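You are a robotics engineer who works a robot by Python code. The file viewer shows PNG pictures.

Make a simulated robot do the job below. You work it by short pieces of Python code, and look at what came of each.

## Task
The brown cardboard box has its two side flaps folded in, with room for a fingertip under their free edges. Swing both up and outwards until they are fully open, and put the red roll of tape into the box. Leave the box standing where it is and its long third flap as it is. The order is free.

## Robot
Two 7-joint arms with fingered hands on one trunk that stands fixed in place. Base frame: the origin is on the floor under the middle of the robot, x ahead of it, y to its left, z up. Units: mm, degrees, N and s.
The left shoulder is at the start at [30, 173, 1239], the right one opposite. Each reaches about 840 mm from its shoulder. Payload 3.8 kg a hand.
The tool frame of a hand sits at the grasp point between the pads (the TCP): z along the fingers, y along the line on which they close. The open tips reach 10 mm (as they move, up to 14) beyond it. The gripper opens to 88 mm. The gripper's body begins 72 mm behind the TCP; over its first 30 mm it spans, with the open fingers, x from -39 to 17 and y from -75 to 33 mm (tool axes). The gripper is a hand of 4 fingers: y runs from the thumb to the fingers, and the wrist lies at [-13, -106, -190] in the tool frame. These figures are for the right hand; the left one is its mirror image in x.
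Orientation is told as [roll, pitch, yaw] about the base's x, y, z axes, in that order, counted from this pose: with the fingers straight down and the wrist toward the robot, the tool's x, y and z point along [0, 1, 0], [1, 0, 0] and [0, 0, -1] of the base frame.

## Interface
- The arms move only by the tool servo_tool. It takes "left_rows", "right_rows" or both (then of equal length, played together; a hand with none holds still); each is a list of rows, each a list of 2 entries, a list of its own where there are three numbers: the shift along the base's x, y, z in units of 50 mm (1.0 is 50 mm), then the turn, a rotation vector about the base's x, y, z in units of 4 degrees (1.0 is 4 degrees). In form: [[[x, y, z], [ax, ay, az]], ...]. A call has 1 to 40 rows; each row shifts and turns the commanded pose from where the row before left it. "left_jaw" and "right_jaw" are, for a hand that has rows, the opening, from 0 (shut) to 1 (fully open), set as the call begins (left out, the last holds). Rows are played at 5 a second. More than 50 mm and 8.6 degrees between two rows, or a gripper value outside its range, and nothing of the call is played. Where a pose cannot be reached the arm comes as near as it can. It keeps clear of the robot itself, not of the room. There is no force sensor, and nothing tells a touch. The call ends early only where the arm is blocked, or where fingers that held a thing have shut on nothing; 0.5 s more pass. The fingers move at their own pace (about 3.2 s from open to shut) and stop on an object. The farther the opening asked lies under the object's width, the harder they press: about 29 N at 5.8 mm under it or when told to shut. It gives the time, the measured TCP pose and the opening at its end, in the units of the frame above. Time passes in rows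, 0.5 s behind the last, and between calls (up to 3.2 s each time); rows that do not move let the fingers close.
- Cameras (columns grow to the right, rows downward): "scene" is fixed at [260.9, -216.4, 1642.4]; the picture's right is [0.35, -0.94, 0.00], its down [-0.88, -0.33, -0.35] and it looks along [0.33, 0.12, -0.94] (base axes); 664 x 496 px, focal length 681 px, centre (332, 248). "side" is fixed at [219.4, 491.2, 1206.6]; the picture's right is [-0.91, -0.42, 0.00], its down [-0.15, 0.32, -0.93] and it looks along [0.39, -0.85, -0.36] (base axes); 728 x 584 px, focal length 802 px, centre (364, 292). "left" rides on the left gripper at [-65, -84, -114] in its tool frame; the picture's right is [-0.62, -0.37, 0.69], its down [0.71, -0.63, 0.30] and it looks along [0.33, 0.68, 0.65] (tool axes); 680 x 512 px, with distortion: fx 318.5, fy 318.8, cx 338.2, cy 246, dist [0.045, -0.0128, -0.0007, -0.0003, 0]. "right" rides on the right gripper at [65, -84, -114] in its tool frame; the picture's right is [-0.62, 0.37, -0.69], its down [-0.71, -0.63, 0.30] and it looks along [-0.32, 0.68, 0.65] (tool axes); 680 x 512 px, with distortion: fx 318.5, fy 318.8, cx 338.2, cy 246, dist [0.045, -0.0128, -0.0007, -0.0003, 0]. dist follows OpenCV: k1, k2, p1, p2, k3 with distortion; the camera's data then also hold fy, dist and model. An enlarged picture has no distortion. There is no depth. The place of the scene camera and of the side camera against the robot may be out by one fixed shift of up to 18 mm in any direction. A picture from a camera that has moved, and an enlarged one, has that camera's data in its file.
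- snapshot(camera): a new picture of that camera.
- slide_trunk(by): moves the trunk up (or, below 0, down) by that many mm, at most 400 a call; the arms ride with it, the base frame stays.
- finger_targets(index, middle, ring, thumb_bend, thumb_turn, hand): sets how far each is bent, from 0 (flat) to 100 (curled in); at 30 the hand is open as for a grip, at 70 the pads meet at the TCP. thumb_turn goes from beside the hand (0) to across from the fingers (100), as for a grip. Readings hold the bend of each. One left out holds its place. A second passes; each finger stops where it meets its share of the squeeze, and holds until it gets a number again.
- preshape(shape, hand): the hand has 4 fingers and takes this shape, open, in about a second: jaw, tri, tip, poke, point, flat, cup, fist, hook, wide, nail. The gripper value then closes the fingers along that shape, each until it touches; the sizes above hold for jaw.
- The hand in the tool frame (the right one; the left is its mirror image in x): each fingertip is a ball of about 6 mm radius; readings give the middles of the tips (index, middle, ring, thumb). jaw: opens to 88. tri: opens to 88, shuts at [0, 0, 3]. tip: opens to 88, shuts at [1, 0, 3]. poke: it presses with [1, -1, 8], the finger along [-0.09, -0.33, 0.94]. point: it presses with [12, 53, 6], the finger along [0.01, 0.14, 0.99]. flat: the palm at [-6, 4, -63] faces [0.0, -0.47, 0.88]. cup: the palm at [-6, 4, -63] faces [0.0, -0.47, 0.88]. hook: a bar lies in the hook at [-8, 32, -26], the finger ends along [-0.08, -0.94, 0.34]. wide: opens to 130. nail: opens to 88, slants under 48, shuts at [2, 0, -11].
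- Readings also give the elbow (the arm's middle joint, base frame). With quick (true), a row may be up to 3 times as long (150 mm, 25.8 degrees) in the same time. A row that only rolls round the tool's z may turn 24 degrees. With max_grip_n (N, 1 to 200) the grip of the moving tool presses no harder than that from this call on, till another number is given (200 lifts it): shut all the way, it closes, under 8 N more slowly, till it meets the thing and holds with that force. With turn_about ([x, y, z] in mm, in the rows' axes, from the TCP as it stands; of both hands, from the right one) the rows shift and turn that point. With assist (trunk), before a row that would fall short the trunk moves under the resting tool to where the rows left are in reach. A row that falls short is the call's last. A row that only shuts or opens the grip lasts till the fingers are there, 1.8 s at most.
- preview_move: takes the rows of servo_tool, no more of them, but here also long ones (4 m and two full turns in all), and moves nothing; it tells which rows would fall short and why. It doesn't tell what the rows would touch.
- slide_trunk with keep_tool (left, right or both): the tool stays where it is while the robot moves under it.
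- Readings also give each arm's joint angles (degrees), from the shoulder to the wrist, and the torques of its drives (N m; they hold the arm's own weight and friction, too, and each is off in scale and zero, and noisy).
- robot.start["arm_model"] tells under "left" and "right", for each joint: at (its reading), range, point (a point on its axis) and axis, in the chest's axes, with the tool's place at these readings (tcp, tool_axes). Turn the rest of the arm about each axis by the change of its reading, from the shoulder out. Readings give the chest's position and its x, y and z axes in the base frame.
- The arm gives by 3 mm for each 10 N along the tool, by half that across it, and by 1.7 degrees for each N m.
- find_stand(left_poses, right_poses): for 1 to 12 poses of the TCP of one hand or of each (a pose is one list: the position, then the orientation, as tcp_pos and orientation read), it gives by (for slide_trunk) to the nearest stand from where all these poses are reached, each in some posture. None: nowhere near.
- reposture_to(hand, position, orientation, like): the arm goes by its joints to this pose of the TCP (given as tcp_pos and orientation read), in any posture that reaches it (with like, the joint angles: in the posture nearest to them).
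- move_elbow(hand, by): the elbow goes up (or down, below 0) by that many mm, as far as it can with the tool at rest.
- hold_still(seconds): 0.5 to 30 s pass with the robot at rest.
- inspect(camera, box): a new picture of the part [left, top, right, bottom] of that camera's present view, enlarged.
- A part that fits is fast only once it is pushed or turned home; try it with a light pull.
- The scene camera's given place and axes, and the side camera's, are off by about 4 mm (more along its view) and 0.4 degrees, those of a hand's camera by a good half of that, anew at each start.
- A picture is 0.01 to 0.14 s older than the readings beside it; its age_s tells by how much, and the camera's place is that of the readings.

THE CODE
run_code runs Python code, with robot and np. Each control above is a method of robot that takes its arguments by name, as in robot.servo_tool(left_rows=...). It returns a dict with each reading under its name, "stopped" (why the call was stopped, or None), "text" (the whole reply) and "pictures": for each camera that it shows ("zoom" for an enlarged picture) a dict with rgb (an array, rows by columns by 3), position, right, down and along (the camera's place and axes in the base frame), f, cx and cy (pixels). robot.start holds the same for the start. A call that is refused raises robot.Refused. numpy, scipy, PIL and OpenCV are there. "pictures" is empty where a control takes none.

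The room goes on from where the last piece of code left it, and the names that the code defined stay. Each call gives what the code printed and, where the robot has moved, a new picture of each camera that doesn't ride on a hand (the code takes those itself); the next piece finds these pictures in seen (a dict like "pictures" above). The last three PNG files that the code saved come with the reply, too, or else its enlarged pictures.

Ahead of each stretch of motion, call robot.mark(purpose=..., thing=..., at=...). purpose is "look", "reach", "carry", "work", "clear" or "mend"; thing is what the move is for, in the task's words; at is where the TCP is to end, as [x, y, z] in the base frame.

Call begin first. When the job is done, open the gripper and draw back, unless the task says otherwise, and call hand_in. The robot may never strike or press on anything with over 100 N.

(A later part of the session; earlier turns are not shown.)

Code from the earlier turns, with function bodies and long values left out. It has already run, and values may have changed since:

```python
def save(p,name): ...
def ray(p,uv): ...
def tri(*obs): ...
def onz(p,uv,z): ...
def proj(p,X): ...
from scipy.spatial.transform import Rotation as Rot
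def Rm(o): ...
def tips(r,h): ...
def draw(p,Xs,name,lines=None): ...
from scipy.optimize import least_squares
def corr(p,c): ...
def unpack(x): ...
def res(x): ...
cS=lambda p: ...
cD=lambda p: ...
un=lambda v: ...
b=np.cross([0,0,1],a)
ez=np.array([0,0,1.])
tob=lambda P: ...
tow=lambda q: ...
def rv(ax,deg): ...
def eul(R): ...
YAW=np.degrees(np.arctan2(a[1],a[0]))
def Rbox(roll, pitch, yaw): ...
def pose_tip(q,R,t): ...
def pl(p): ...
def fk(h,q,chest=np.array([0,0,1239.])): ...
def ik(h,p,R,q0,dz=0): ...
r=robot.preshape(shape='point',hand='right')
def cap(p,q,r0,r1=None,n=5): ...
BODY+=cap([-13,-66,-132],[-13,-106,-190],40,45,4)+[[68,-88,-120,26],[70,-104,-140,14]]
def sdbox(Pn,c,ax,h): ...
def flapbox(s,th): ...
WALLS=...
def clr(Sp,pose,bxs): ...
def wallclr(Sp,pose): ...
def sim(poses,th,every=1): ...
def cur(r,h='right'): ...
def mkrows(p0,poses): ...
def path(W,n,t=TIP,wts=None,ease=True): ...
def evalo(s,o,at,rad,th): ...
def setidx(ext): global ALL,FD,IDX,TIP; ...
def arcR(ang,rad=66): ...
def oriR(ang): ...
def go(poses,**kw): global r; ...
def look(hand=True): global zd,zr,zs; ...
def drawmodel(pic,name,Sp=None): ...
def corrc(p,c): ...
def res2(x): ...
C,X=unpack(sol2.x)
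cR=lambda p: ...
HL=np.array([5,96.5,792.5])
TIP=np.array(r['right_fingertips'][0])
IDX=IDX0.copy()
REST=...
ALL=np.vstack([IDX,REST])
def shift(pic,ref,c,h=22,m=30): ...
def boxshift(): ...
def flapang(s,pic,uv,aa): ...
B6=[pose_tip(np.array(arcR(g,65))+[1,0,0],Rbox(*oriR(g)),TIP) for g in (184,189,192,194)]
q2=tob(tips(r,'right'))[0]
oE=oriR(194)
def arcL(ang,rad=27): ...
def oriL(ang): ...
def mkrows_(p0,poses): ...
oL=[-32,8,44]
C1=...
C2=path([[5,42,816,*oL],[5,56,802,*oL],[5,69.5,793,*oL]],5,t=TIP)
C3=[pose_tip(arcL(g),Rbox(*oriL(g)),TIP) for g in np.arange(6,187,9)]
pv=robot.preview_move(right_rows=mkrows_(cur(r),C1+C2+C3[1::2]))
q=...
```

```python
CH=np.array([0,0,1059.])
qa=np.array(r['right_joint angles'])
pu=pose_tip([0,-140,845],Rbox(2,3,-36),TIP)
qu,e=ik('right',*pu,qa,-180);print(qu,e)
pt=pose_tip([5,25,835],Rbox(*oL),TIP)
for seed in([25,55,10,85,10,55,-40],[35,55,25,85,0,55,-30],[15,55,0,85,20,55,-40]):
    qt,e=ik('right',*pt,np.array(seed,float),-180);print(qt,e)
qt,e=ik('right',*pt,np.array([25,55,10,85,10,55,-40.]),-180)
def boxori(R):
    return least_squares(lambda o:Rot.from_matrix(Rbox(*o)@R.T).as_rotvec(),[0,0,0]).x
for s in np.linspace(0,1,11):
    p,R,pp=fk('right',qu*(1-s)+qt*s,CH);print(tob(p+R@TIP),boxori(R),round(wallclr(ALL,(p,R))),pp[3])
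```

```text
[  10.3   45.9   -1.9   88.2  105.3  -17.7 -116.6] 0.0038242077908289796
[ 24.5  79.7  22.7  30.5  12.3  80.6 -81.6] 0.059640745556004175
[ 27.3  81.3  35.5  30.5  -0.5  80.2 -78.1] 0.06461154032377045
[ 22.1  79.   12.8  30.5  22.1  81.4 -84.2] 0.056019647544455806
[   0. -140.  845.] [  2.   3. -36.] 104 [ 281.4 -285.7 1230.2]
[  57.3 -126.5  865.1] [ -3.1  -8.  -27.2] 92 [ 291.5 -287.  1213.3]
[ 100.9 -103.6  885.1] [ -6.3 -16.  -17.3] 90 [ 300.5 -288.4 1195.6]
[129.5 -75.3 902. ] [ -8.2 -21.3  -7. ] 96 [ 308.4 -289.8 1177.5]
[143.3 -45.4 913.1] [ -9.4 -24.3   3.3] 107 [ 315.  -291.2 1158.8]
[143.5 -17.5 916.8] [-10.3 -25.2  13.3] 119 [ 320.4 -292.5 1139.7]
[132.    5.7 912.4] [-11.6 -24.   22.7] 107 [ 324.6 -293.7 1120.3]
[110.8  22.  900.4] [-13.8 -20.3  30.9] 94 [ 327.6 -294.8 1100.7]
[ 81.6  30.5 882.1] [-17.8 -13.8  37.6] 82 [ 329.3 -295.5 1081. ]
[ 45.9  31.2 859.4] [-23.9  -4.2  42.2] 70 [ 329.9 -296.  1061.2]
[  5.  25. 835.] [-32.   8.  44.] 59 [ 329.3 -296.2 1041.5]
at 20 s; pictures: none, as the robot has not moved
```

```python
IDXp,RESTp,TIPp=IDX,REST,TIP
def jawmodel(w=88):
    y=w/2+6;k=(50-y)
    TH=np.array(cap([0,-y,1],[0,-46.6+k*.7,-17],6.3,6.8,6)+[[0,-46.6+k*.7,-17,8]]+cap([0,-46.6+k*.7,-17],[0,-40+k*.35,-46],7,7.5,7))
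    FI=[]
    for xt,xp,xm in((5.5,8,10),(-9,-9.5,-10),(-23,-26,-29)):
        FI+=cap([xt,y,2.5],[xt*.7+xp*.3,49-k*.75,-11],6.3,8.5,4)+cap([xt*.7+xp*.3,49-k*.75,-11],[xp,42-k*.45,-32],8,9,4)+cap([xp,42-k*.45,-32],[xm,22,-70],8,8.5,5)
    RS=np.array(BODY+FI+cap([0,-40+k*.35,-46],[0,-32.5,-85],10.5,14))
    return TH,RS
IDX,REST=jawmodel();TIP=np.array([0,-50,.8]);FD=un([0,-.2,.98]);ALL=np.vstack([IDX,REST])
for at in(0,-15):
  for o in[(-25,0,-60),(-25,0,-75),(-25,-10,-60),(-30,-10,-60),(-30,-10,-45),(-38,-20,-45),(-35,-15,-35),(-22,0,-90)]:
    p=pose_tip([at,69,793],Rbox(*o),TIP);q,e=ik('right',*p,qu,-180)
    print(at,o,np.array(evalo('L',o,at,27,{'R':170,'L':34})),q,round(e,1))
for o in[(0,0,0),(0,0,-15),(0,0,-25),(0,-5,-15)]:
    for pos in([-144,-82,711],[-190,-82,800],[10,0,714]):
        q,e=ik('right',tow(pos),Rbox(*o),qu,-180);print(o,pos,q,round(e,1))
```

```text
0 (-25, 0, -60) [-8.  35.  60.3 14.7 65.9  6.1] [   5.5   63.6    8.7   73.4  126.2  -33.1 -101. ] 0.0
0 (-25, 0, -75) [-6.  36.2 58.6 15.9 58.9 29. ] [  2.2  64.9   5.5  70.3 130.  -42.4 -90.6] 0.0
0 (-25, -10, -60) [-40.   26.3  66.1  -0.6  64.2   7.9] [ -5.8  60.7  -6.   82.  114.2 -23.9 -79.4] 0.0
0 (-30, -10, -60) [-16.   31.3  60.5  11.1  64.7   7.9] [ -0.5  60.8  -0.5  80.2 119.7 -24.3 -87.2] 0.0
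0 (-30, -10, -45) [-18.   31.1  67.2  10.2  64.7  -9.1] [  1.7  59.7  -0.7  83.1 115.9 -11.1 -95.3] 0.0
0 (-38, -20, -45) [-14.   32.   63.8  11.8  58.   -7.5] [ 18.5  60.8  22.5  88.9  67.9 -22.6 -58.8] 0.1
0 (-35, -15, -35) [-10.   33.   70.7  13.6  59.5  -9.6] [ 21.6  62.2  25.   86.5  71.9 -15.3 -73.9] 0.1
0 (-22, 0, -90) [-10.   33.5  61.3  13.9  37.3  35.5] [ -1.9  66.5   1.9  67.  132.5 -52.5 -78.8] 0.0
-15 (-25, 0, -60) [-8.  35.  60.3 14.7 50.9 21.1] [  5.3  61.2   6.9  78.4 125.1 -30.4 -98.8] 0.0
-15 (-25, 0, -75) [-6.  36.2 58.6 15.9 44.1 42.4] [  2.1  62.4   4.1  75.5 129.3 -39.7 -88.7] 0.0
-15 (-25, -10, -60) [-40.   26.3  66.1  -0.6  49.2  22.9] [ -7.4  58.9  -9.1  86.4 112.1 -21.  -75.6] 0.0
-15 (-30, -10, -60) [-16.   31.3  60.5  11.1  49.8  22.9] [ -1.8  58.8  -3.3  84.7 118.3 -21.3 -84.3] 0.0
-15 (-30, -10, -45) [-18.   31.1  67.2  10.2  49.8   4.1] [ -1.8  58.   -6.9  87.4 117.6  -6.3 -93.7] 0.0
-15 (-38, -20, -45) [-14.   32.   63.8  11.8  47.8   7.5] [ 22.6  60.2  26.8  92.9  63.1 -25.5 -56.8] 0.1
-15 (-35, -15, -35) [-10.   33.   70.7  13.6  49.   -4.4] [ 26.5  62.1  30.4  90.6  65.8 -18.7 -71.6] 0.1
-15 (-22, 0, -90) [-10.   33.5  61.3  13.9  22.3  20.5] [ -2.1  63.9   0.4  72.5 132.2 -49.7 -77.1] 0.0
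(0, 0, 0) [-144, -82, 711] [  53.3   59.6   32.8  101.2   55.1  -10.3 -127.8] 0.1
(0, 0, 0) [-190, -82, 800] [  24.7   36.2   -6.8  114.5   99.1   16.8 -152.1] 0.0
(0, 0, 0) [10, 0, 714] [  16.2   67.2   10.1   80.    79.5   -4.3 -124.3] 0.1
(0, 0, -15) [-144, -82, 711] [   4.    58.1  -29.3  105.9  136.4   29.6 -158.3] 0.0
(0, 0, -15) [-190, -82, 800] [   3.9   38.9  -29.   119.4  128.4   24.5 -158.7] 0.0
(0, 0, -15) [10, 0, 714] [ 20.   68.4  19.3  83.5  57.1 -21.1 -94.9] 0.0
(0, 0, -25) [-144, -82, 711] [  -4.2   61.6  -36.9  107.9  147.4   31.5 -152.3] 0.0
(0, 0, -25) [-190, -82, 800] [  -7.    42.8  -39.6  121.7  140.1   27.5 -154.6] 0.0
(0, 0, -25) [10, 0, 714] [ 16.1  68.3  16.2  84.4  56.1 -27.1 -81.8] 0.0
(0, -5, -15) [-144, -82, 711] [   5.6   58.5  -28.7  108.2  141.7   36.8 -164.8] 0.0
(0, -5, -15) [-190, -82, 800] [   5.4   39.4  -29.2  121.9  134.1   32.1 -165.7] 0.0
(0, -5, -15) [10, 0, 714] [ 28.   71.   29.2  87.3  40.9 -27.8 -88.7] 0.0
at 20 s; pictures: none, as the robot has not moved
```

```python
THB=TIP.copy();oL=[-28,0,-70]
def arcL(ang,rad=27): return [-2,HL[1]-rad*np.cos(np.radians(ang)),HL[2]+rad*np.sin(np.radians(ang))]
C1=path([[*q2,*oE],[2,-157,812,0,4,-38],[10,-125,846,-7,3,-48]],7,t=TIPp)
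robot.mark(purpose='reach',thing='left side flap of the box',at=[float(v) for v in pose_tip(arcL(-4),Rbox(*oL),THB)[0]])
go(C1);look(False);boxshift()
```

```text
stopped None t 22.7 err [ 0.3  2.  -1.7] [0.3 0.1 0. ] tips(box) [  14.4 -126.9  844.1]
q [11.8, 47.8, 5.1, 82.8, 119.1, -28.0, -117.4] tq [-4.01, -21.47, 5.01, -3.21, -0.21, 0.43, 0.01] bend [29.0, 100.0, 100.0, 99.0, 88.0] w 0.1 chest [-0.2, 0.1, 1058.2] elbow [288.2, -286.4, 1220.6]
side px (0.37mm) [(1, 0, 0.91), (0, 0, 0.99), (0, 0, 0.99), (1, 0, 0.99), (0, 0, 0.98)] scene px (0.65mm) [(0, 0, 1.0), (0, 0, 1.0), (-30, -4, 0.46)]
at 23 s; pictures: scene, side, zs.png, zd.png
```

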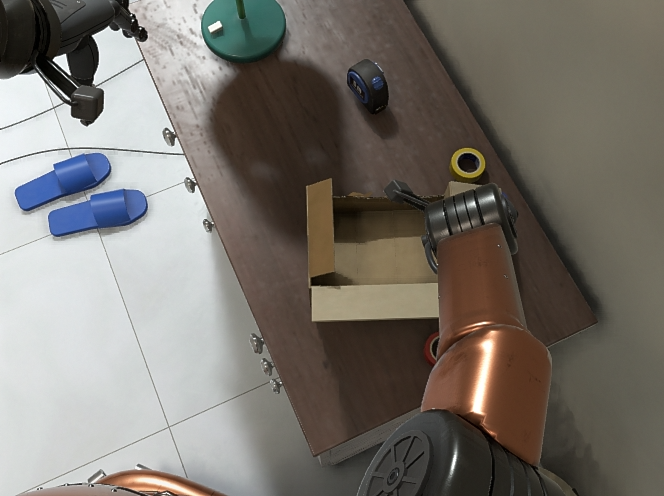

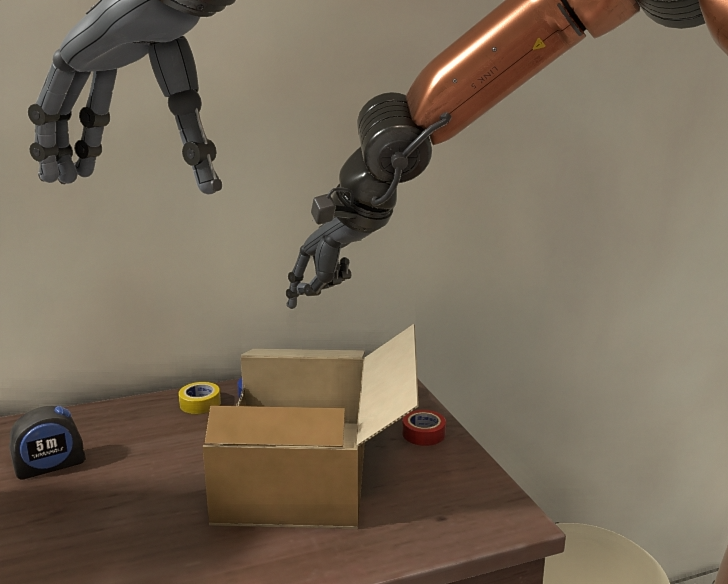

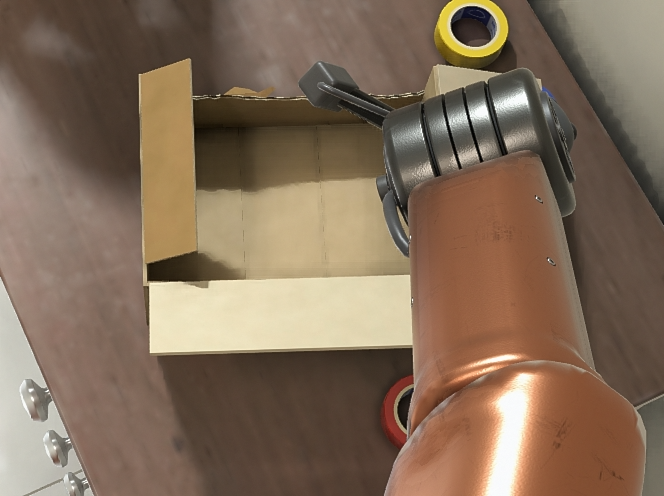

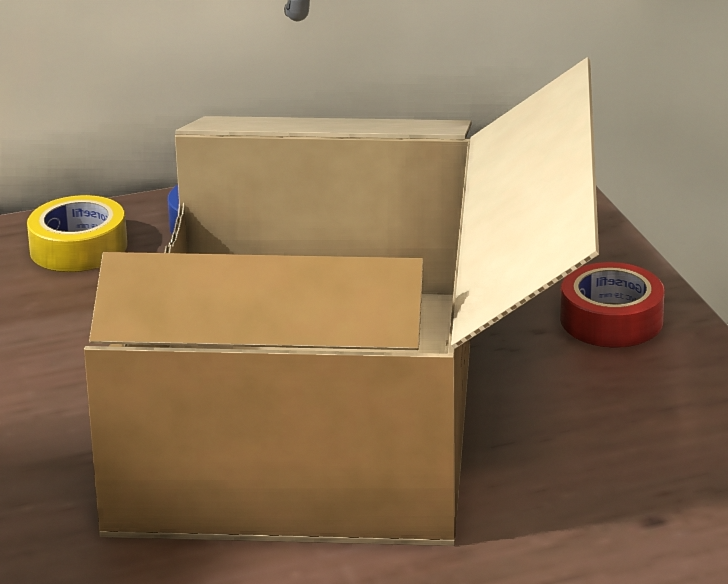

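```python
def oriL(ang):
    s=np.clip((ang-50)/125,0,1);return list(np.array(oL)*(1-s)+np.array([-10,0,-70])*s)
p,R=cur(r);q3=tob(p+R@THB);o3=boxori(R)
D1=path([[*q3,*o3],[-22,5,848,-20,1,-62],[-2,48,816,*oL]],11,t=THB)
D2=path([[-2,48,816,*oL],[-2,58,800,*oL],[-2,69.5,789.5,*oL]],5,t=THB)
D3=[pose_tip(arcL(g),Rbox(*oriL(g)),THB) for g in np.arange(0,181,10)]
sim(D1+D2+D3,{'R':198,'L':34})
pv=robot.preview_move(right_rows=mkrows(cur(r),D1+D2+D3));print(pv['text'])
ok=min(clr(ALL,p,WALLS+[flapbox('G',0),flapbox('L',34),flapbox('R',198)]) for p in D1)
if 'every row is in reach' in pv['text'] and ok>7:
    r=robot.preshape(shape='jaw',hand='right');print(r['right_bend'],r['right_fingertips'])
    go(D1,right_jaw=1.0);print(r['right_fingertips'],tob(tips(r,'right')));look();boxshift()
```

```text
0 [-60.  -54.6 858.3] {'R': 198, 'L': 34} idx-flaps 71 rest-R 47 rest-L 150 long 53 walls 49 room 103
1 [-54.1 -46.4 857.9] {'R': 198, 'L': 34} idx-flaps 76 rest-R 43 rest-L 144 long 56 walls 44 room 109
2 [-46.7 -35.6 856.8] {'R': 198, 'L': 34} idx-flaps 82 rest-R 37 rest-L 136 long 60 walls 37 room 116
3 [-38.5 -23.1 854.8] {'R': 198, 'L': 34} idx-flaps 89 rest-R 29 rest-L 125 long 64 walls 30 room 125
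4 [-30.3  -9.7 851.9] {'R': 198, 'L': 34} idx-flaps 76 rest-R 19 rest-L 114 long 66 walls 20 room 135
5 [-22.7   3.7 848.4] {'R': 198, 'L': 34} idx-flaps 62 rest-R 14 rest-L 102 long 68 walls 14 room 145
6 [-16.1  16.4 843. ] {'R': 198, 'L': 34} idx-flaps 49 rest-R 18 rest-L 90 long 69 walls 17 room 155
7 [-10.6  27.8 835.1] {'R': 198, 'L': 34} idx-flaps 35 rest-R 23 rest-L 76 long 69 walls 21 room 164
8 [ -6.4  37.2 826.8] {'R': 198, 'L': 34} idx-flaps 23 rest-R 30 rest-L 64 long 68 walls 25 room 172
9 [ -3.5  44.1 820. ] {'R': 198, 'L': 34} idx-flaps 14 rest-R 35 rest-L 55 long 68 walls 24 room 177
10 [ -2.  48. 816.] {'R': 198, 'L': 34} idx-flaps 9 rest-R 37 rest-L 49 long 68 walls 23 room 180
11 [ -2.   50.  811.9] {'R': 198, 'L': 34} idx-flaps 7 rest-R 39 rest-L 45 long 66 walls 23 room 182
12 [ -2.   54.2 805. ] {'R': 198, 'L': 34} idx-flaps 6 rest-R 43 rest-L 38 long 65 walls 23 room 186
13 [ -2.   60.  797.8] {'R': 198, 'L': 34} idx-flaps 5 rest-R 49 rest-L 29 long 64 walls 23 room 191
14 [ -2.   65.9 792.2] {'R': 198, 'L': 34} idx-flaps 3 rest-R 54 rest-L 21 long 63 walls 23 room 197
15 [ -2.   69.5 789.5] {'R': 198, 'L': 34} idx-flaps 3 rest-R 58 rest-L 17 long 61 walls 20 room 200
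16 [ -2.   69.5 792.5] {'R': 198, 'L': 34} idx-flaps 0 rest-R 58 rest-L 18 long 63 walls 20 room 200
17 [ -2.   69.9 797.2] {'R': 198, 'L': 40} idx-flaps 0 rest-R 59 rest-L 21 long 64 walls 20 room 200
18 [ -2.   71.1 801.7] {'R': 198, 'L': 45} idx-flaps 0 rest-R 60 rest-L 22 long 64 walls 19 room 201
19 [ -2.   73.1 806. ] {'R': 198, 'L': 50} idx-flaps 0 rest-R 62 rest-L 24 long 65 walls 19 room 203
20 [ -2.   75.8 809.9] {'R': 198, 'L': 57} idx-flaps 0 rest-R 64 rest-L 25 long 66 walls 19 room 206
21 [ -2.   79.1 813.2] {'R': 198, 'L': 67} idx-flaps 0 rest-R 68 rest-L 27 long 67 walls 19 room 209
22 [ -2.   83.  815.9] {'R': 198, 'L': 77} idx-flaps 0 rest-R 72 rest-L 29 long 68 walls 20 room 212
23 [ -2.   87.3 817.9] {'R': 198, 'L': 87} idx-flaps 0 rest-R 77 rest-L 31 long 68 walls 20 room 216
24 [ -2.   91.8 819.1] {'R': 198, 'L': 98} idx-flaps 0 rest-R 82 rest-L 34 long 69 walls 20 room 220
25 [ -2.   96.5 819.5] {'R': 198, 'L': 108} idx-flaps 0 rest-R 86 rest-L 37 long 69 walls 20 room 224
26 [ -2.  101.2 819.1] {'R': 198, 'L': 118} idx-flaps 0 rest-R 91 rest-L 39 long 69 walls 20 room 229
27 [ -2.  105.7 817.9] {'R': 198, 'L': 128} idx-flaps 0 rest-R 95 rest-L 41 long 69 walls 19 room 233
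28 [ -2.  110.  815.9] {'R': 198, 'L': 138} idx-flaps 0 rest-R 99 rest-L 43 long 69 walls 19 room 237
29 [ -2.  113.9 813.2] {'R': 198, 'L': 148} idx-flaps 0 rest-R 102 rest-L 44 long 69 walls 19 room 240
30 [ -2.  117.2 809.9] {'R': 198, 'L': 158} idx-flaps 0 rest-R 105 rest-L 44 long 69 walls 19 room 243
31 [ -2.  119.9 806. ] {'R': 198, 'L': 168} idx-flaps 0 rest-R 107 rest-L 43 long 69 walls 19 room 245
32 [ -2.  121.9 801.7] {'R': 198, 'L': 178} idx-flaps 0 rest-R 109 rest-L 41 long 69 walls 19 room 247
33 [ -2.  123.1 797.2] {'R': 198, 'L': 188} idx-flaps 0 rest-R 110 rest-L 38 long 69 walls 18 room 248
34 [ -2.  123.5 792.5] {'R': 198, 'L': 198} idx-flaps 0 rest-R 110 rest-L 33 long 69 walls 17 room 248
every row is in reach
right fingertips at the last pose, as now bent (base frame): [[637.0, -115.0, 779.0], [586.0, -93.0, 835.0], [576.0, -101.0, 840.0], [622.0, -97.0, 807.0]]
[30.0, 37.0, 35.0, 34.0, 96.0] [[5.4, 50.1, 2.1], [-8.9, 42.0, 2.6], [-22.8, 44.3, 2.0], [0.9, -46.2, 3.5]]
stopped None t 26.3 err [-3.7 -1.3 -1.3] [-0.2 -0.2  0. ] tips(box) [ 33.4 -32.7 770.4]
q [6.6, 61.9, 8.6, 70.4, 133.7, -41.1, -101.4] tq [-4.5, -22.65, 4.55, -3.15, -0.2, 0.38, 0.12] bend [30.0, 30.0, 30.0, 30.0, 97.0] w 87.9 chest [1.6, 0.6, 1058.6] elbow [329.0, -241.7, 1161.9]
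[[5.4, 50.1, 2.1], [-8.4, 50.4, 2.6], [-23.2, 50.7, 0.0], [0.6, -51.2, 1.2]] [[ 33.4 -32.7 770.4]
 [ 20.6 -36.9 767.6]
 [  6.8 -42.9 767.4]
 [ -5.9  49.6 814.7]]
side px (0.37mm) [(0, 0, 0.91), (0, 0, 0.99), (0, 0, 0.99), (1, 0, 0.99), (0, -9, 0.72)] scene px (0.65mm) [(0, 0, 1.0), (0, 0, 1.0), (4, 3, 0.56)]
at 26 s; pictures: scene, side, zs.png, zd.png, zr.png
```

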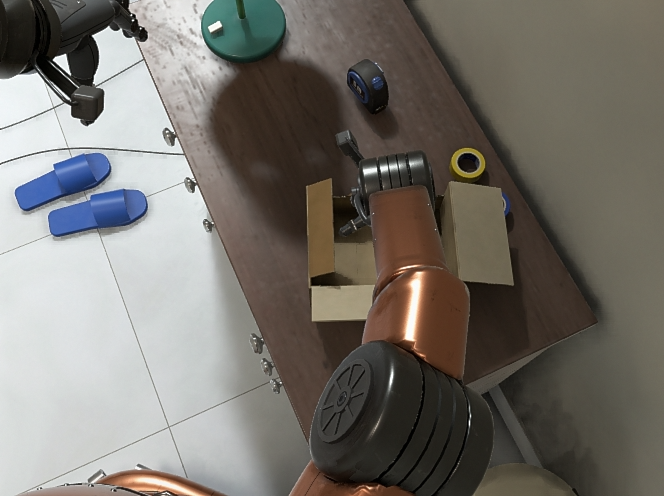

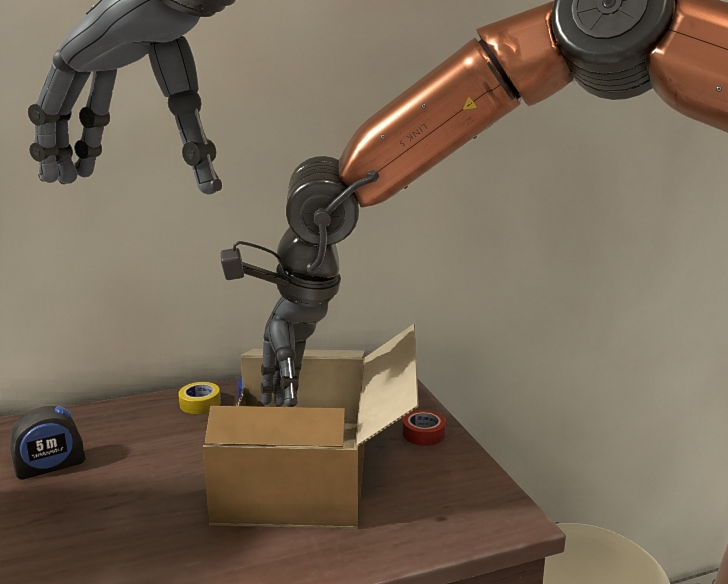

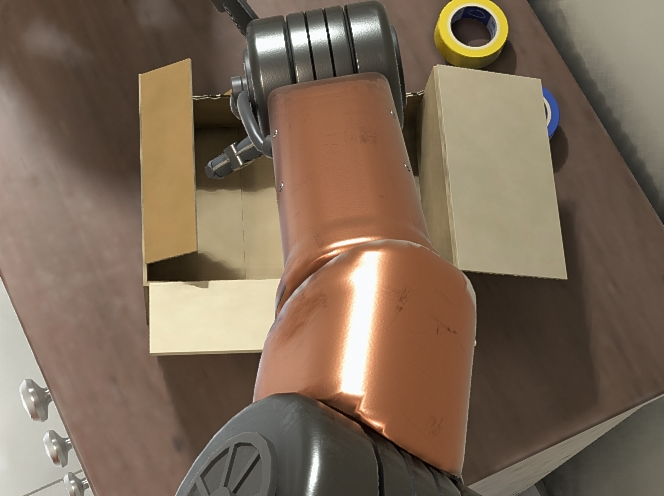

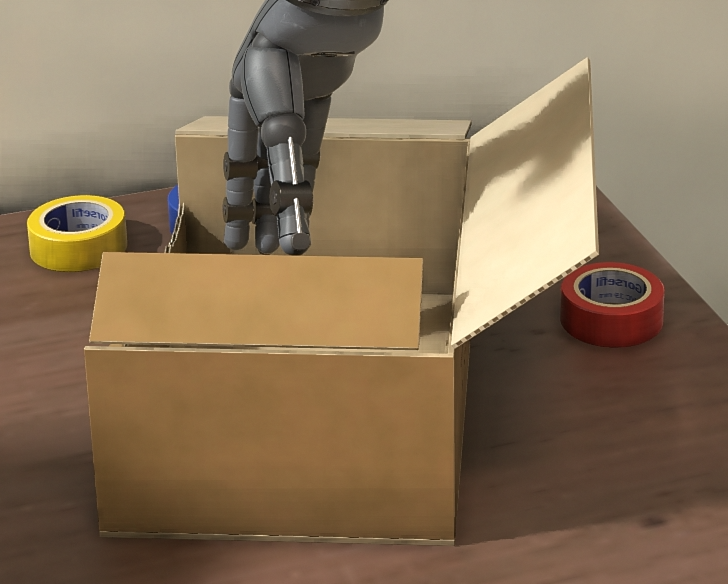

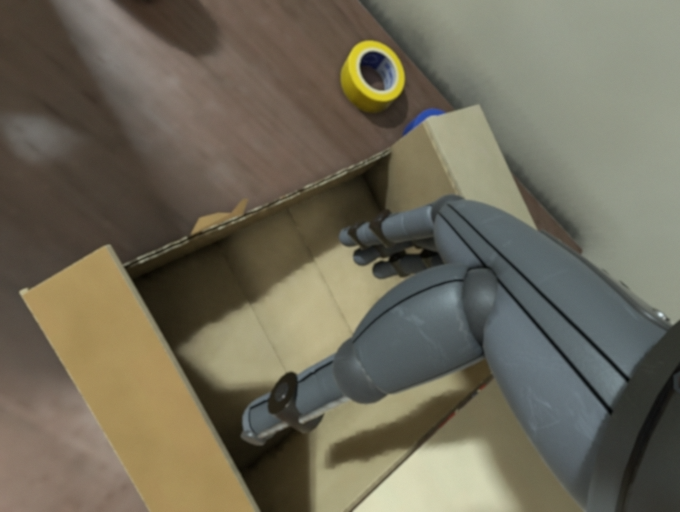

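```python
Y,e=tri((cS(zs),(215,170)),(cD(zd),(294,239)),(cR(zr),(260,419)));print(tob(Y),e,proj(cR(zr),[X['Lfree_far'],X['Lh_far']]))
THB=np.array([0.3,-50.5,1.])
p,R=cur(r);q4=tob(p+R@THB)
def arcL(ang,rad=27): return [-3,HL[1]-rad*np.cos(np.radians(ang)),HL[2]+rad*np.sin(np.radians(ang))]
D2=path([[*q4,*oL],[-4,57,800,*oL],[-3,69,789.5,*oL]],6,t=THB)
go(D2);print(tob(tips(r,'right'))[3])
robot.mark(purpose='work',thing='left side flap of the box',at=[float(v) for v in pose_tip(arcL(175),Rbox(*oriL(175)),THB)[0]])
D3=[pose_tip(arcL(g),Rbox(*oriL(g)),THB) for g in (0,9,19,29,39,49,58,65)]
go(D3);print(tob(tips(r,'right'))[3]);look();boxshift()
```

```text
[ -6.3  49.3 814.7] [1.6 0.8 1.2] [[100.4 249.2]
 [ 15.9 300.3]]
stopped None t 27.8 err [-0.1  2.   2.6] [0.4 0.1 0.1] tips(box) [ 36.9 -10.3 747.4]
q [5.1, 64.7, 7.8, 70.9, 132.3, -38.9, -97.9] tq [-4.62, -21.97, 4.83, -2.87, -0.22, 0.25, 0.12] bend [30.0, 30.0, 30.0, 30.0, 97.0] w 87.9 chest [1.6, 0.6, 1058.6] elbow [334.1, -232.2, 1150.0]
[ -2.4  71.5 792.6]
stopped None t 29.9 err [ 0.1 -1.2 -1.2] [-0.1 -0.1 -0.5] tips(box) [ 35.5   0.7 774.4]
q [1.3, 60.9, 6.2, 74.8, 130.3, -40.0, -92.8] tq [-4.16, -20.96, 5.18, -3.32, -0.18, 0.1, -0.01] bend [30.0, 30.0, 30.0, 30.0, 97.0] w 87.9 chest [1.5, 0.6, 1058.6] elbow [329.9, -217.9, 1177.6]
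[ -2.8  83.7 815.3]
side px (0.37mm) [(-3, 8, 0.96), (0, 7, 0.94), (-3, 7, 0.94), (1, 6, 0.95), (-1, 4, 0.99)] scene px (0.65mm) [(-8, 1, 1.0), (-9, -12, 0.73), (-8, -1, 0.99)]
at 30 s; pictures: scene, side, zs.png, zd.png, zr.png
```

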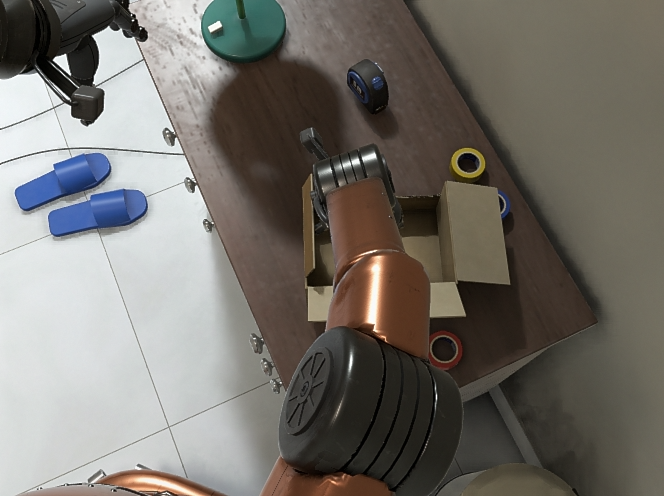

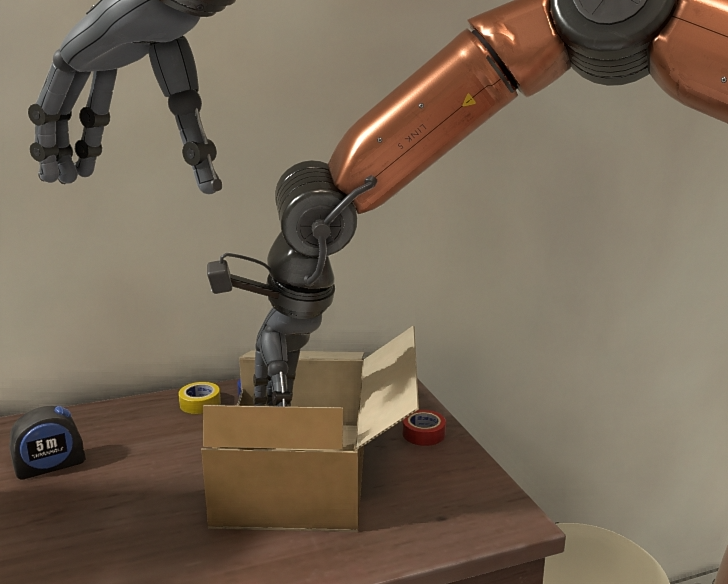

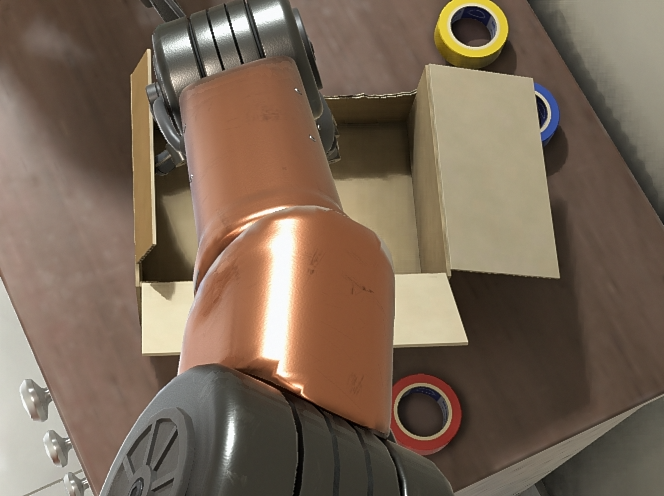

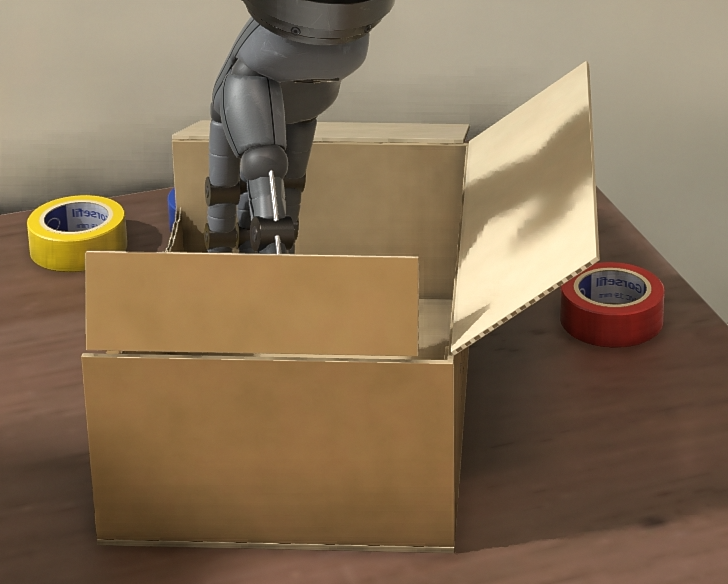

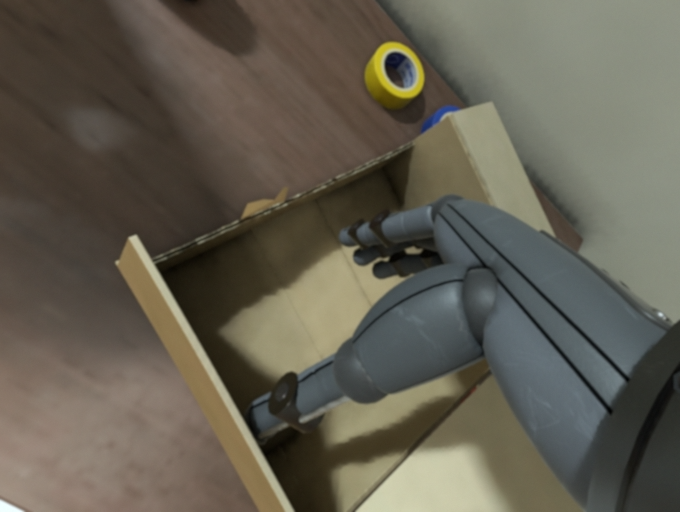

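```python
LM=np.array([8.5,49.4,2.8]);ALLL=ALL*[-1,1,1,1]
pL,RL=cur(r,'left');ql=tob(pL+RL@LM);print(ql)
oS=[0,-20,-86]
E1=path([[*ql,0,0,-YAW],[35,215,860,0,-13,-66],[2,155,770,0,-19,-83],[-3,122,752,*oS]],17,t=LM,wts=[1,1.2,1.5])
E2=path([[-3,122,752,*oS],[-3,105.5,752,*oS]],5,t=LM)
def handclr(pa,pb):
    A_=pa[0]+ALLL[:,:3]@pa[1].T;B_=pb[0]+ALL[:,:3]@pb[1].T
    return (np.linalg.norm(A_[:,None]-B_[None],axis=2)-ALLL[:,3][:,None]-ALL[:,3][None]).min()
q=np.array(r['left_joint angles'])
for p in E1+E2:
    q,e=ik('left',*p,q,-180)
    print(tob(p[0]+p[1]@LM),'hand %.0f walls %.0f long %.0f table %.0f'%(handclr(p,cur(r)),clr(ALLL,p,WALLS),clr(ALLL,p,[flapbox('G',0)]),((p[0]+ALLL[:,:3]@p[1].T)[:,2]-ALLL[:,3]).min()-701),q,round(e,1))
for g in (90,120,135,150): print(g,handclr(E2[-1],pose_tip(arcL(g),Rbox(*oriL(g)),THB)),clr(ALLL,E2[-1],[flapbox('L',g+16)]))
print(robot.preview_move(left_rows=mkrows(cur(r,'left'),E1+E2))['text'])
```

```text
[  97.9  259.3 1087. ]
[  95.4  259.2 1076. ] hand 172 walls 314 long 331 table 369 [-57.7  32.5 -59.   96.9  11.4  28.8  -5. ] 0.0
[  91.2  258.5 1058.5] hand 162 walls 298 long 320 table 350 [-54.8  30.4 -55.  100.8  11.9  23.7  -9.7] 0.0
[  85.6  256.7 1036. ] hand 150 walls 278 long 306 table 326 [-48.8  28.  -47.7 105.2  12.8  17.5 -16.3] 0.0
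[  78.9  253.5 1009.9] hand 139 walls 254 long 291 table 297 [-38.   25.7 -35.7 109.4  13.9  10.9 -24.8] 0.0
[ 71.3 248.7 981.4] hand 126 walls 228 long 266 table 266 [-21.1  24.8 -17.8 112.8  12.7   4.4 -32.6] 0.0
[ 63.  242.2 951.7] hand 116 walls 202 long 239 table 233 [ -2.6  26.9   1.2 115.2   6.7  -1.1 -36.7] 0.0
[ 54.3 234.4 921.9] hand 111 walls 175 long 211 table 200 [ 11.4  31.7  14.8 116.3  -1.   -5.1 -39.3] 0.0
[ 45.4 225.7 892.7] hand 110 walls 150 long 185 table 168 [ 20.8  37.9  23.4 116.1  -8.4  -7.2 -42.2] 0.0
[ 36.5 216.6 864.7] hand 116 walls 127 long 161 table 137 [ 27.5  44.6  29.  114.7 -15.   -7.7 -45.6] 0.0
[ 27.3 205.9 837.9] hand 108 walls 105 long 138 table 108 [ 32.4  51.8  33.3 112.4 -21.   -6.6 -49.3] 0.0
[ 17.7 191.8 812.8] hand 92 walls 85 long 116 table 80 [ 35.7  59.1  36.6 109.1 -26.   -4.3 -53. ] 0.0
[  9.7 176.6 791.9] hand 80 walls 69 long 98 table 56 [ 37.5  65.6  39.2 105.4 -29.7  -1.5 -56.4] 0.0
[  4.  162.  776.3] hand 71 walls 55 long 84 table 39 [ 38.1  70.8  41.  101.9 -32.1   1.2 -59. ] 0.0
[  0.7 149.1 765.7] hand 64 walls 42 long 74 table 27 [ 37.9  74.5  42.1  98.9 -33.4   3.1 -60.6] 0.0
[ -1.3 137.1 758.8] hand 58 walls 31 long 66 table 20 [ 37.   77.   42.7  96.4 -34.1   4.3 -61.5] 0.0
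[ -2.4 127.7 754.4] hand 54 walls 21 long 62 table 15 [ 36.2  78.7  43.1  94.6 -34.4   5.1 -62. ] 0.0
[ -3. 122. 752.] hand 51 walls 16 long 59 table 12 [ 35.6  79.7  43.3  93.5 -34.6   5.5 -62.3] 0.0
[ -3.  119.9 752. ] hand 49 walls 14 long 58 table 12 [ 35.2  79.8  43.2  93.2 -34.5   5.4 -62.2] 0.0
[ -3. 116. 752.] hand 46 walls 10 long 56 table 12 [ 34.6  80.   43.1  92.8 -34.3   5.3 -62. ] 0.0
[ -3.  111.5 752. ] hand 42 walls 5 long 53 table 12 [ 33.8  80.2  42.9  92.2 -34.2   5.2 -61.7] 0.0
[ -3.  107.6 752. ] hand 39 walls 1 long 51 table 12 [ 33.2  80.4  42.8  91.7 -34.1   5.1 -61.5] 0.0
[ -3.  105.5 752. ] hand 37 walls -1 long 50 table 12 [ 32.8  80.5  42.7  91.5 -34.    5.  -61.4] 0.0
90 31.43893511516489 17.29720798754438
120 20.442701194054134 15.449500849638302
135 13.593275828893624 7.238489641105197
150 6.567542031005375 -2.715988102377028
every row is in reach
left fingertips at the last pose, as now bent (base frame): [[554.0, -69.0, 754.0], [567.0, -64.0, 753.0], [579.0, -57.0, 756.0], [517.0, 17.0, 721.0]]
at 30 s; pictures: scene, side
```

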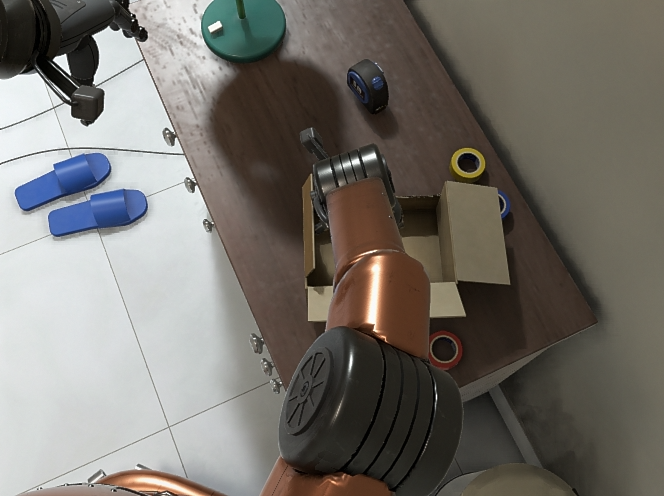

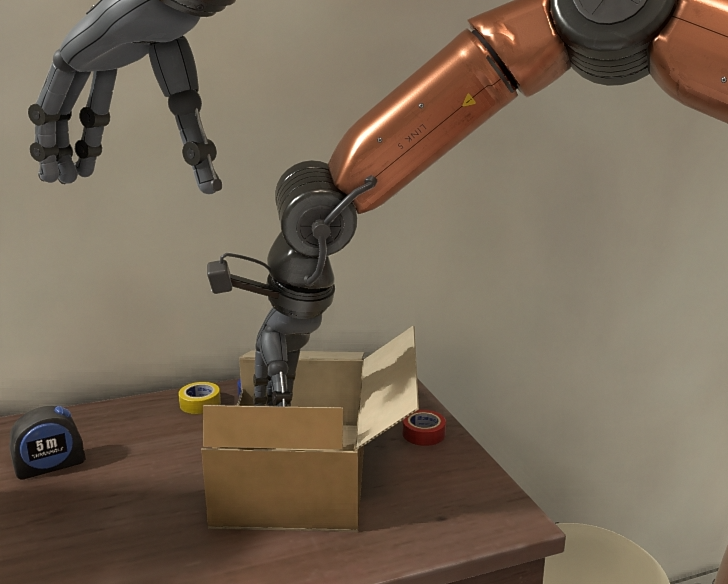

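```python
def goL(poses,**kw):
    global r
    r=robot.servo_tool(left_rows=mkrows(cur(r,'left'),poses),**kw)
    p,R=cur(r,'left')
    print('stopped',r['stopped'],'t',r['clock'],'err',p-poses[-1][0],np.degrees(Rot.from_matrix(R@poses[-1][1].T).as_rotvec()),'tips(box)',tob(tips(r,'left')),'Rthumb',tob(tips(r,'right'))[3],r['chest position'])
oS=[0,-20,-88]
E1=path([[*ql,0,0,-YAW],[35,215,860,0,-13,-66],[2,152,768,0,-19,-85],[-3,116,750,*oS]],18,t=LM,wts=[1,1.2,1.6])
robot.mark(purpose='reach',thing='left wall of the box, to steady it',at=[float(v) for v in pose_tip([-3,106,750],Rbox(*oS),LM)[0]])
goL(E1);look(False);boxshift()
zl=robot.snapshot(camera='left')['pictures']['left'];save(zl,'zl.png')
```

```text
stopped None t 34.0 err [-0.   1.1  0.9] [-0.2  0.3  0.3] tips(box) [[-15.5 116.4 751.3]
 [ -2.3 117.1 750.8]
 [ 12.2 118.  753.8]
 [-14.  210.4 718.7]] Rthumb [ -2.4  83.1 814.9] [1.6, 0.7, 1058.6]
side px (0.37mm) [(15, 19, 0.36), (3, 1, 0.48), (-4, 7, 0.89), (1, 6, 0.95), (-1, 4, 0.99)] scene px (0.65mm) [(-8, 1, 0.96), (-10, -13, 0.71), (-8, -1, 0.99)]
at 34 s; pictures: scene, side, zs.png, zd.png, zl.png
```

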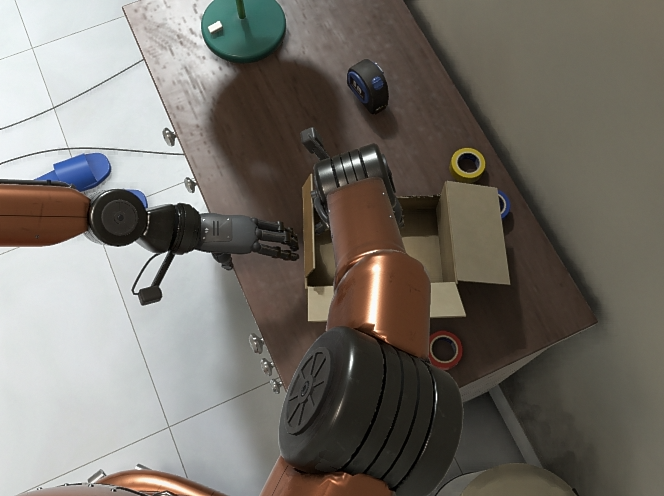

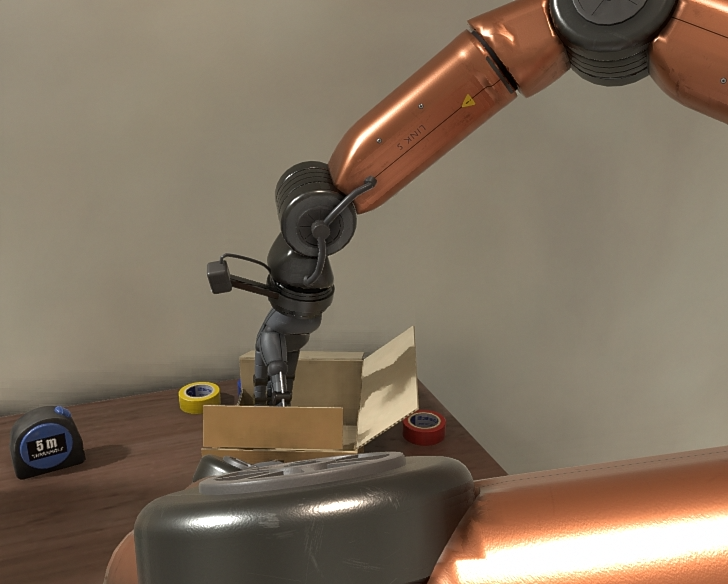

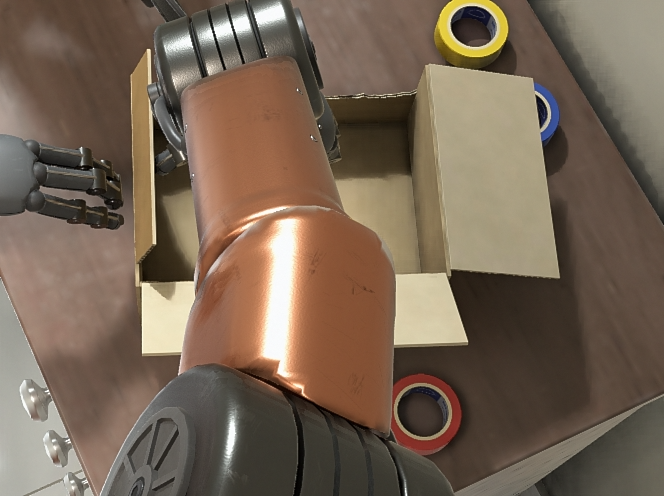

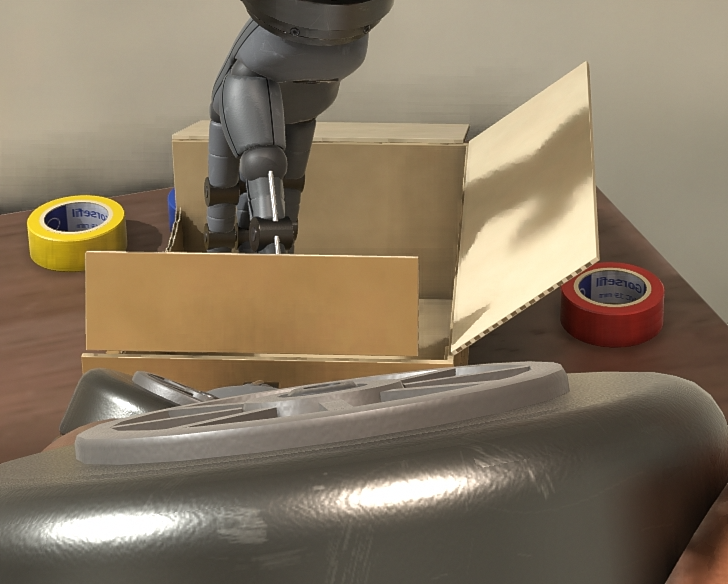

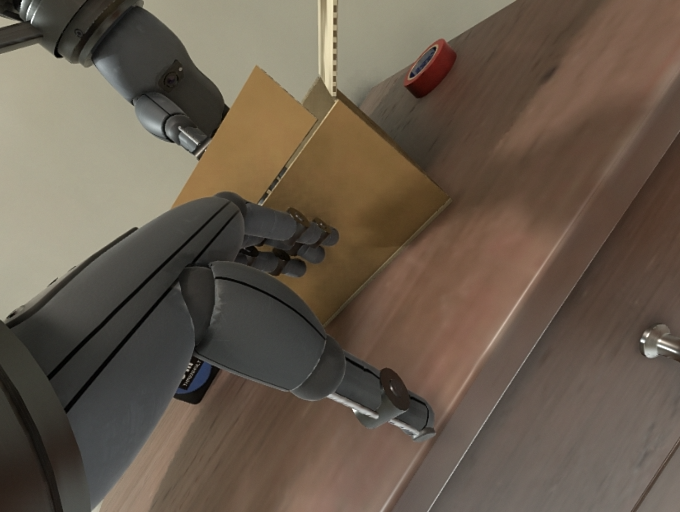

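```python
pL,RL=cur(r,'left');ql2=tob(pL+RL@LM)
goL(path([[*ql2,*oS],[-3,106,749.5,0,-20,-89]],4,t=LM));look(False);boxshift()
def oriL(ang):
    s=np.clip((ang-50)/125,0,1);return list(np.array(oL)*(1-s)+np.array([-17,0,-70])*s)
robot.mark(purpose='work',thing='left side flap of the box',at=[float(v) for v in pose_tip(arcL(175),Rbox(*oriL(175)),THB)[0]])
D4=[pose_tip(arcL(g,27.5),Rbox(*oriL(g)),THB) for g in (70,80,91,102,112,118)]
print(robot.preview_move(right_rows=mkrows(cur(r),D4))['text'])
go(D4);print(tob(tips(r,'right'))[3]);look(False);boxshift()
zl=robot.snapshot(camera='left')['pictures']['left'];save(zl,'zl.png')
```

```text
stopped None t 35.2 err [-0.8 -1.   1.8] [ 0.1 -0.3 -0.2] tips(box) [[-17.6 105.  751.6]
 [ -4.3 105.4 751.3]
 [ 10.2 105.9 754.5]
 [-13.3 198.9 719.1]] Rthumb [ -1.6  82.  815.9] [1.6, 0.6, 1058.6]
side px (0.37mm) [(-24, -11, 0.37), (3, -29, 0.56), (-2, -24, 0.64), (2, 0, 0.98), (0, 0, 0.99)] scene px (0.65mm) [(0, 1, 0.96), (-3, -22, 0.57), (0, 0, 0.99)]
every row is in reach
right fingertips at the last pose, as now bent (base frame): [[634.0, -123.0, 781.0], [623.0, -133.0, 778.0], [614.0, -144.0, 779.0], [565.0, -60.0, 816.0]]
stopped None t 36.9 err [-1.   0.8  0. ] [-0.3  0.   0.3] tips(box) [ 35.7  24.9 781.2]
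q [-5.8, 60.1, 0.8, 78.9, 127.9, -38.5, -85.6] tq [-4.7, -21.54, 3.64, -3.23, -0.25, 0.29, 0.15] bend [30.0, 30.0, 30.0, 30.0, 97.0] w 87.9 chest [1.6, 0.6, 1058.9] elbow [327.6, -187.7, 1193.7]
[ -3.5 110.  816.3]
side px (0.37mm) [(-24, -7, 0.37), (0, 21, 0.56), (-23, -15, 0.46), (2, 0, 0.98), (0, 0, 0.98)] scene px (0.65mm) [(11, -11, 0.87), (-15, -15, 0.53), (0, 0, 0.99)]
at 37 s; pictures: scene, side, zs.png, zd.png, zl.png
```

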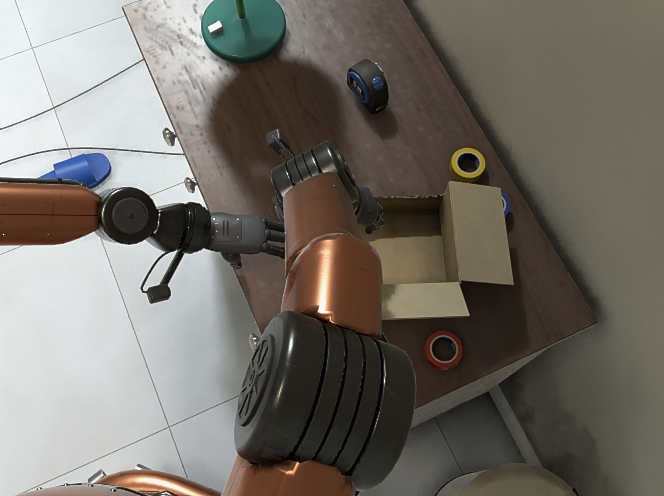

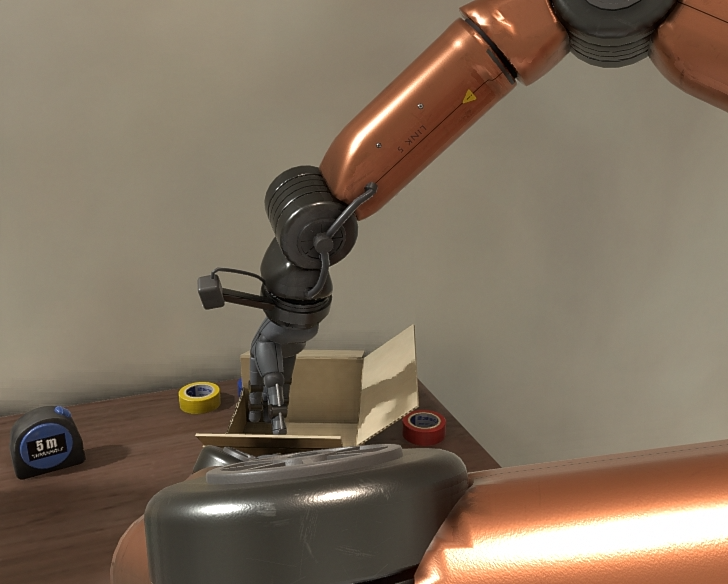

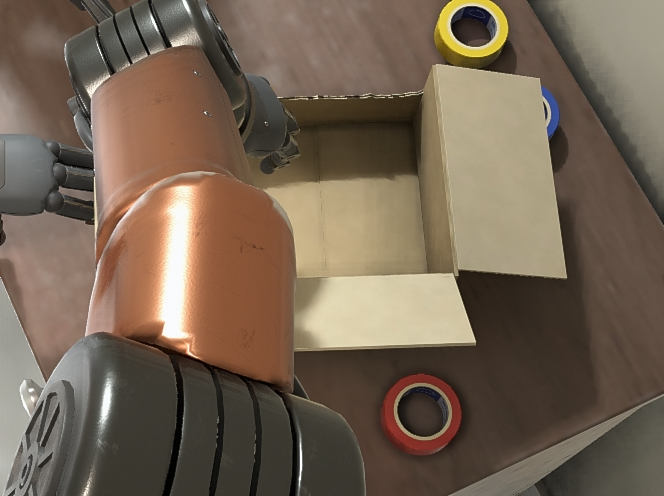

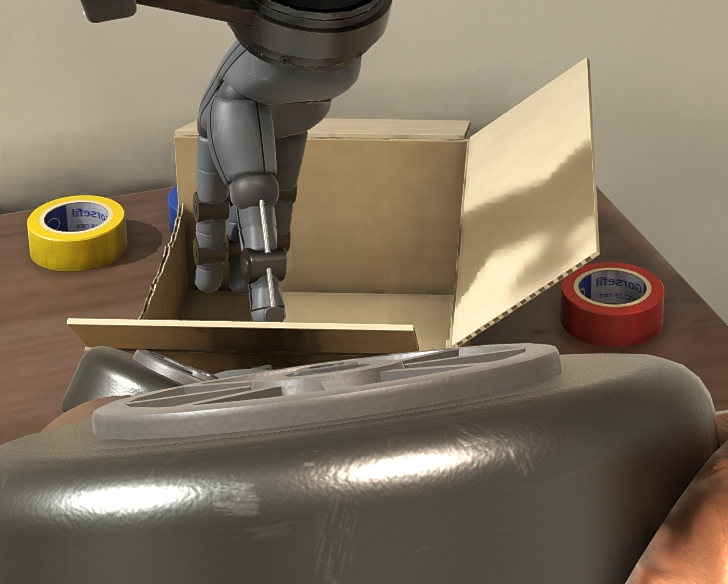

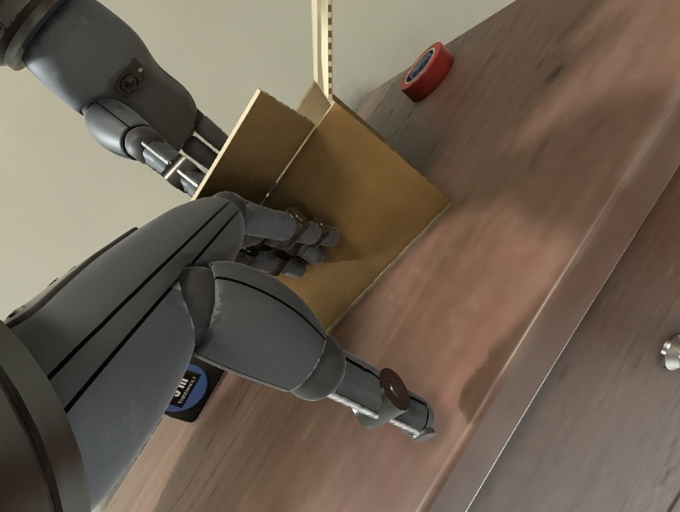

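```python
print(flapang('L',cD(zd),(68,321),71))
pL,RL=cur(r,'left');ql3=tob(pL+RL@LM)
gs=[124,131,136,138,141,146,153,160,164]
db=[0,0,1,7,18,31,43,51,55];dz=[0,0,0,0,1,3,7,11,13]
PR=[pose_tip(arcL(g,27.5),Rbox(*oriL(g)),THB) for g in gs]
PL=[(pL+b*u+ez*v,RL) for u,v in zip(db,dz)]
for g,pr,pl_ in zip(gs,PR,PL): print(g,round(handclr(pl_,pr)),round(clr(ALLL,pl_,[flapbox('L',g+16)])))
def go2(PL,PR,**kw):
    global r
    r=robot.servo_tool(left_rows=mkrows(cur(r,'left'),PL),right_rows=mkrows(cur(r),PR),**kw)
    print('stopped',r['stopped'],'t',r['clock'],'errL',cur(r,'left')[0]-PL[-1][0],'errR',cur(r)[0]-PR[-1][0],'Rtips',tob(tips(r,'right')),r['right_joint angles'])
pv=robot.preview_move(left_rows=mkrows(cur(r,'left'),PL),right_rows=mkrows(cur(r),PR));print(pv['text'])
if 'every row is in reach' in pv['text']:
    go2(PL,PR);look(False);boxshift()
    zl=robot.snapshot(camera='left')['pictures']['left'];save(zl,'zl.png')
```

```text
(np.float64(135.5), np.float64(2.3))
124 19 16
131 16 11
136 14 8
138 17 11
141 22 16
146 28 19
153 32 23
160 33 23
164 34 24
every row is in reach
left fingertips at the last pose, as now bent (base frame): [[532.0, -18.0, 763.0], [546.0, -13.0, 762.0], [558.0, -7.0, 765.0], [501.0, 70.0, 730.0]]
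right fingertips at the last pose, as now bent (base frame): [[631.0, -114.0, 770.0], [620.0, -123.0, 768.0], [610.0, -134.0, 769.0], [561.0, -48.0, 800.0]]
stopped None t 39.1 errL [ 0.5  0.2 -0.6] errR [ 0.4 -1.4 -0.1] Rtips [[ 36.2  33.7 770.2]
 [ 23.3  29.1 768.1]
 [  9.6  23.2 768.9]
 [ -3.9 121.8 799.9]] [-10.0, 62.2, -2.9, 80.0, 124.1, -37.0, -79.0]
side px (0.37mm) [(10, -30, 0.47), (3, -27, 0.68), (-10, 30, 0.6), (3, 0, 0.93), (0, 0, 0.98)] scene px (0.65mm) [(9, -12, 0.64), (-20, -29, 0.4), (0, 0, 1.0)]
at 39 s; pictures: scene, side, zs.png, zd.png, zl.png
```

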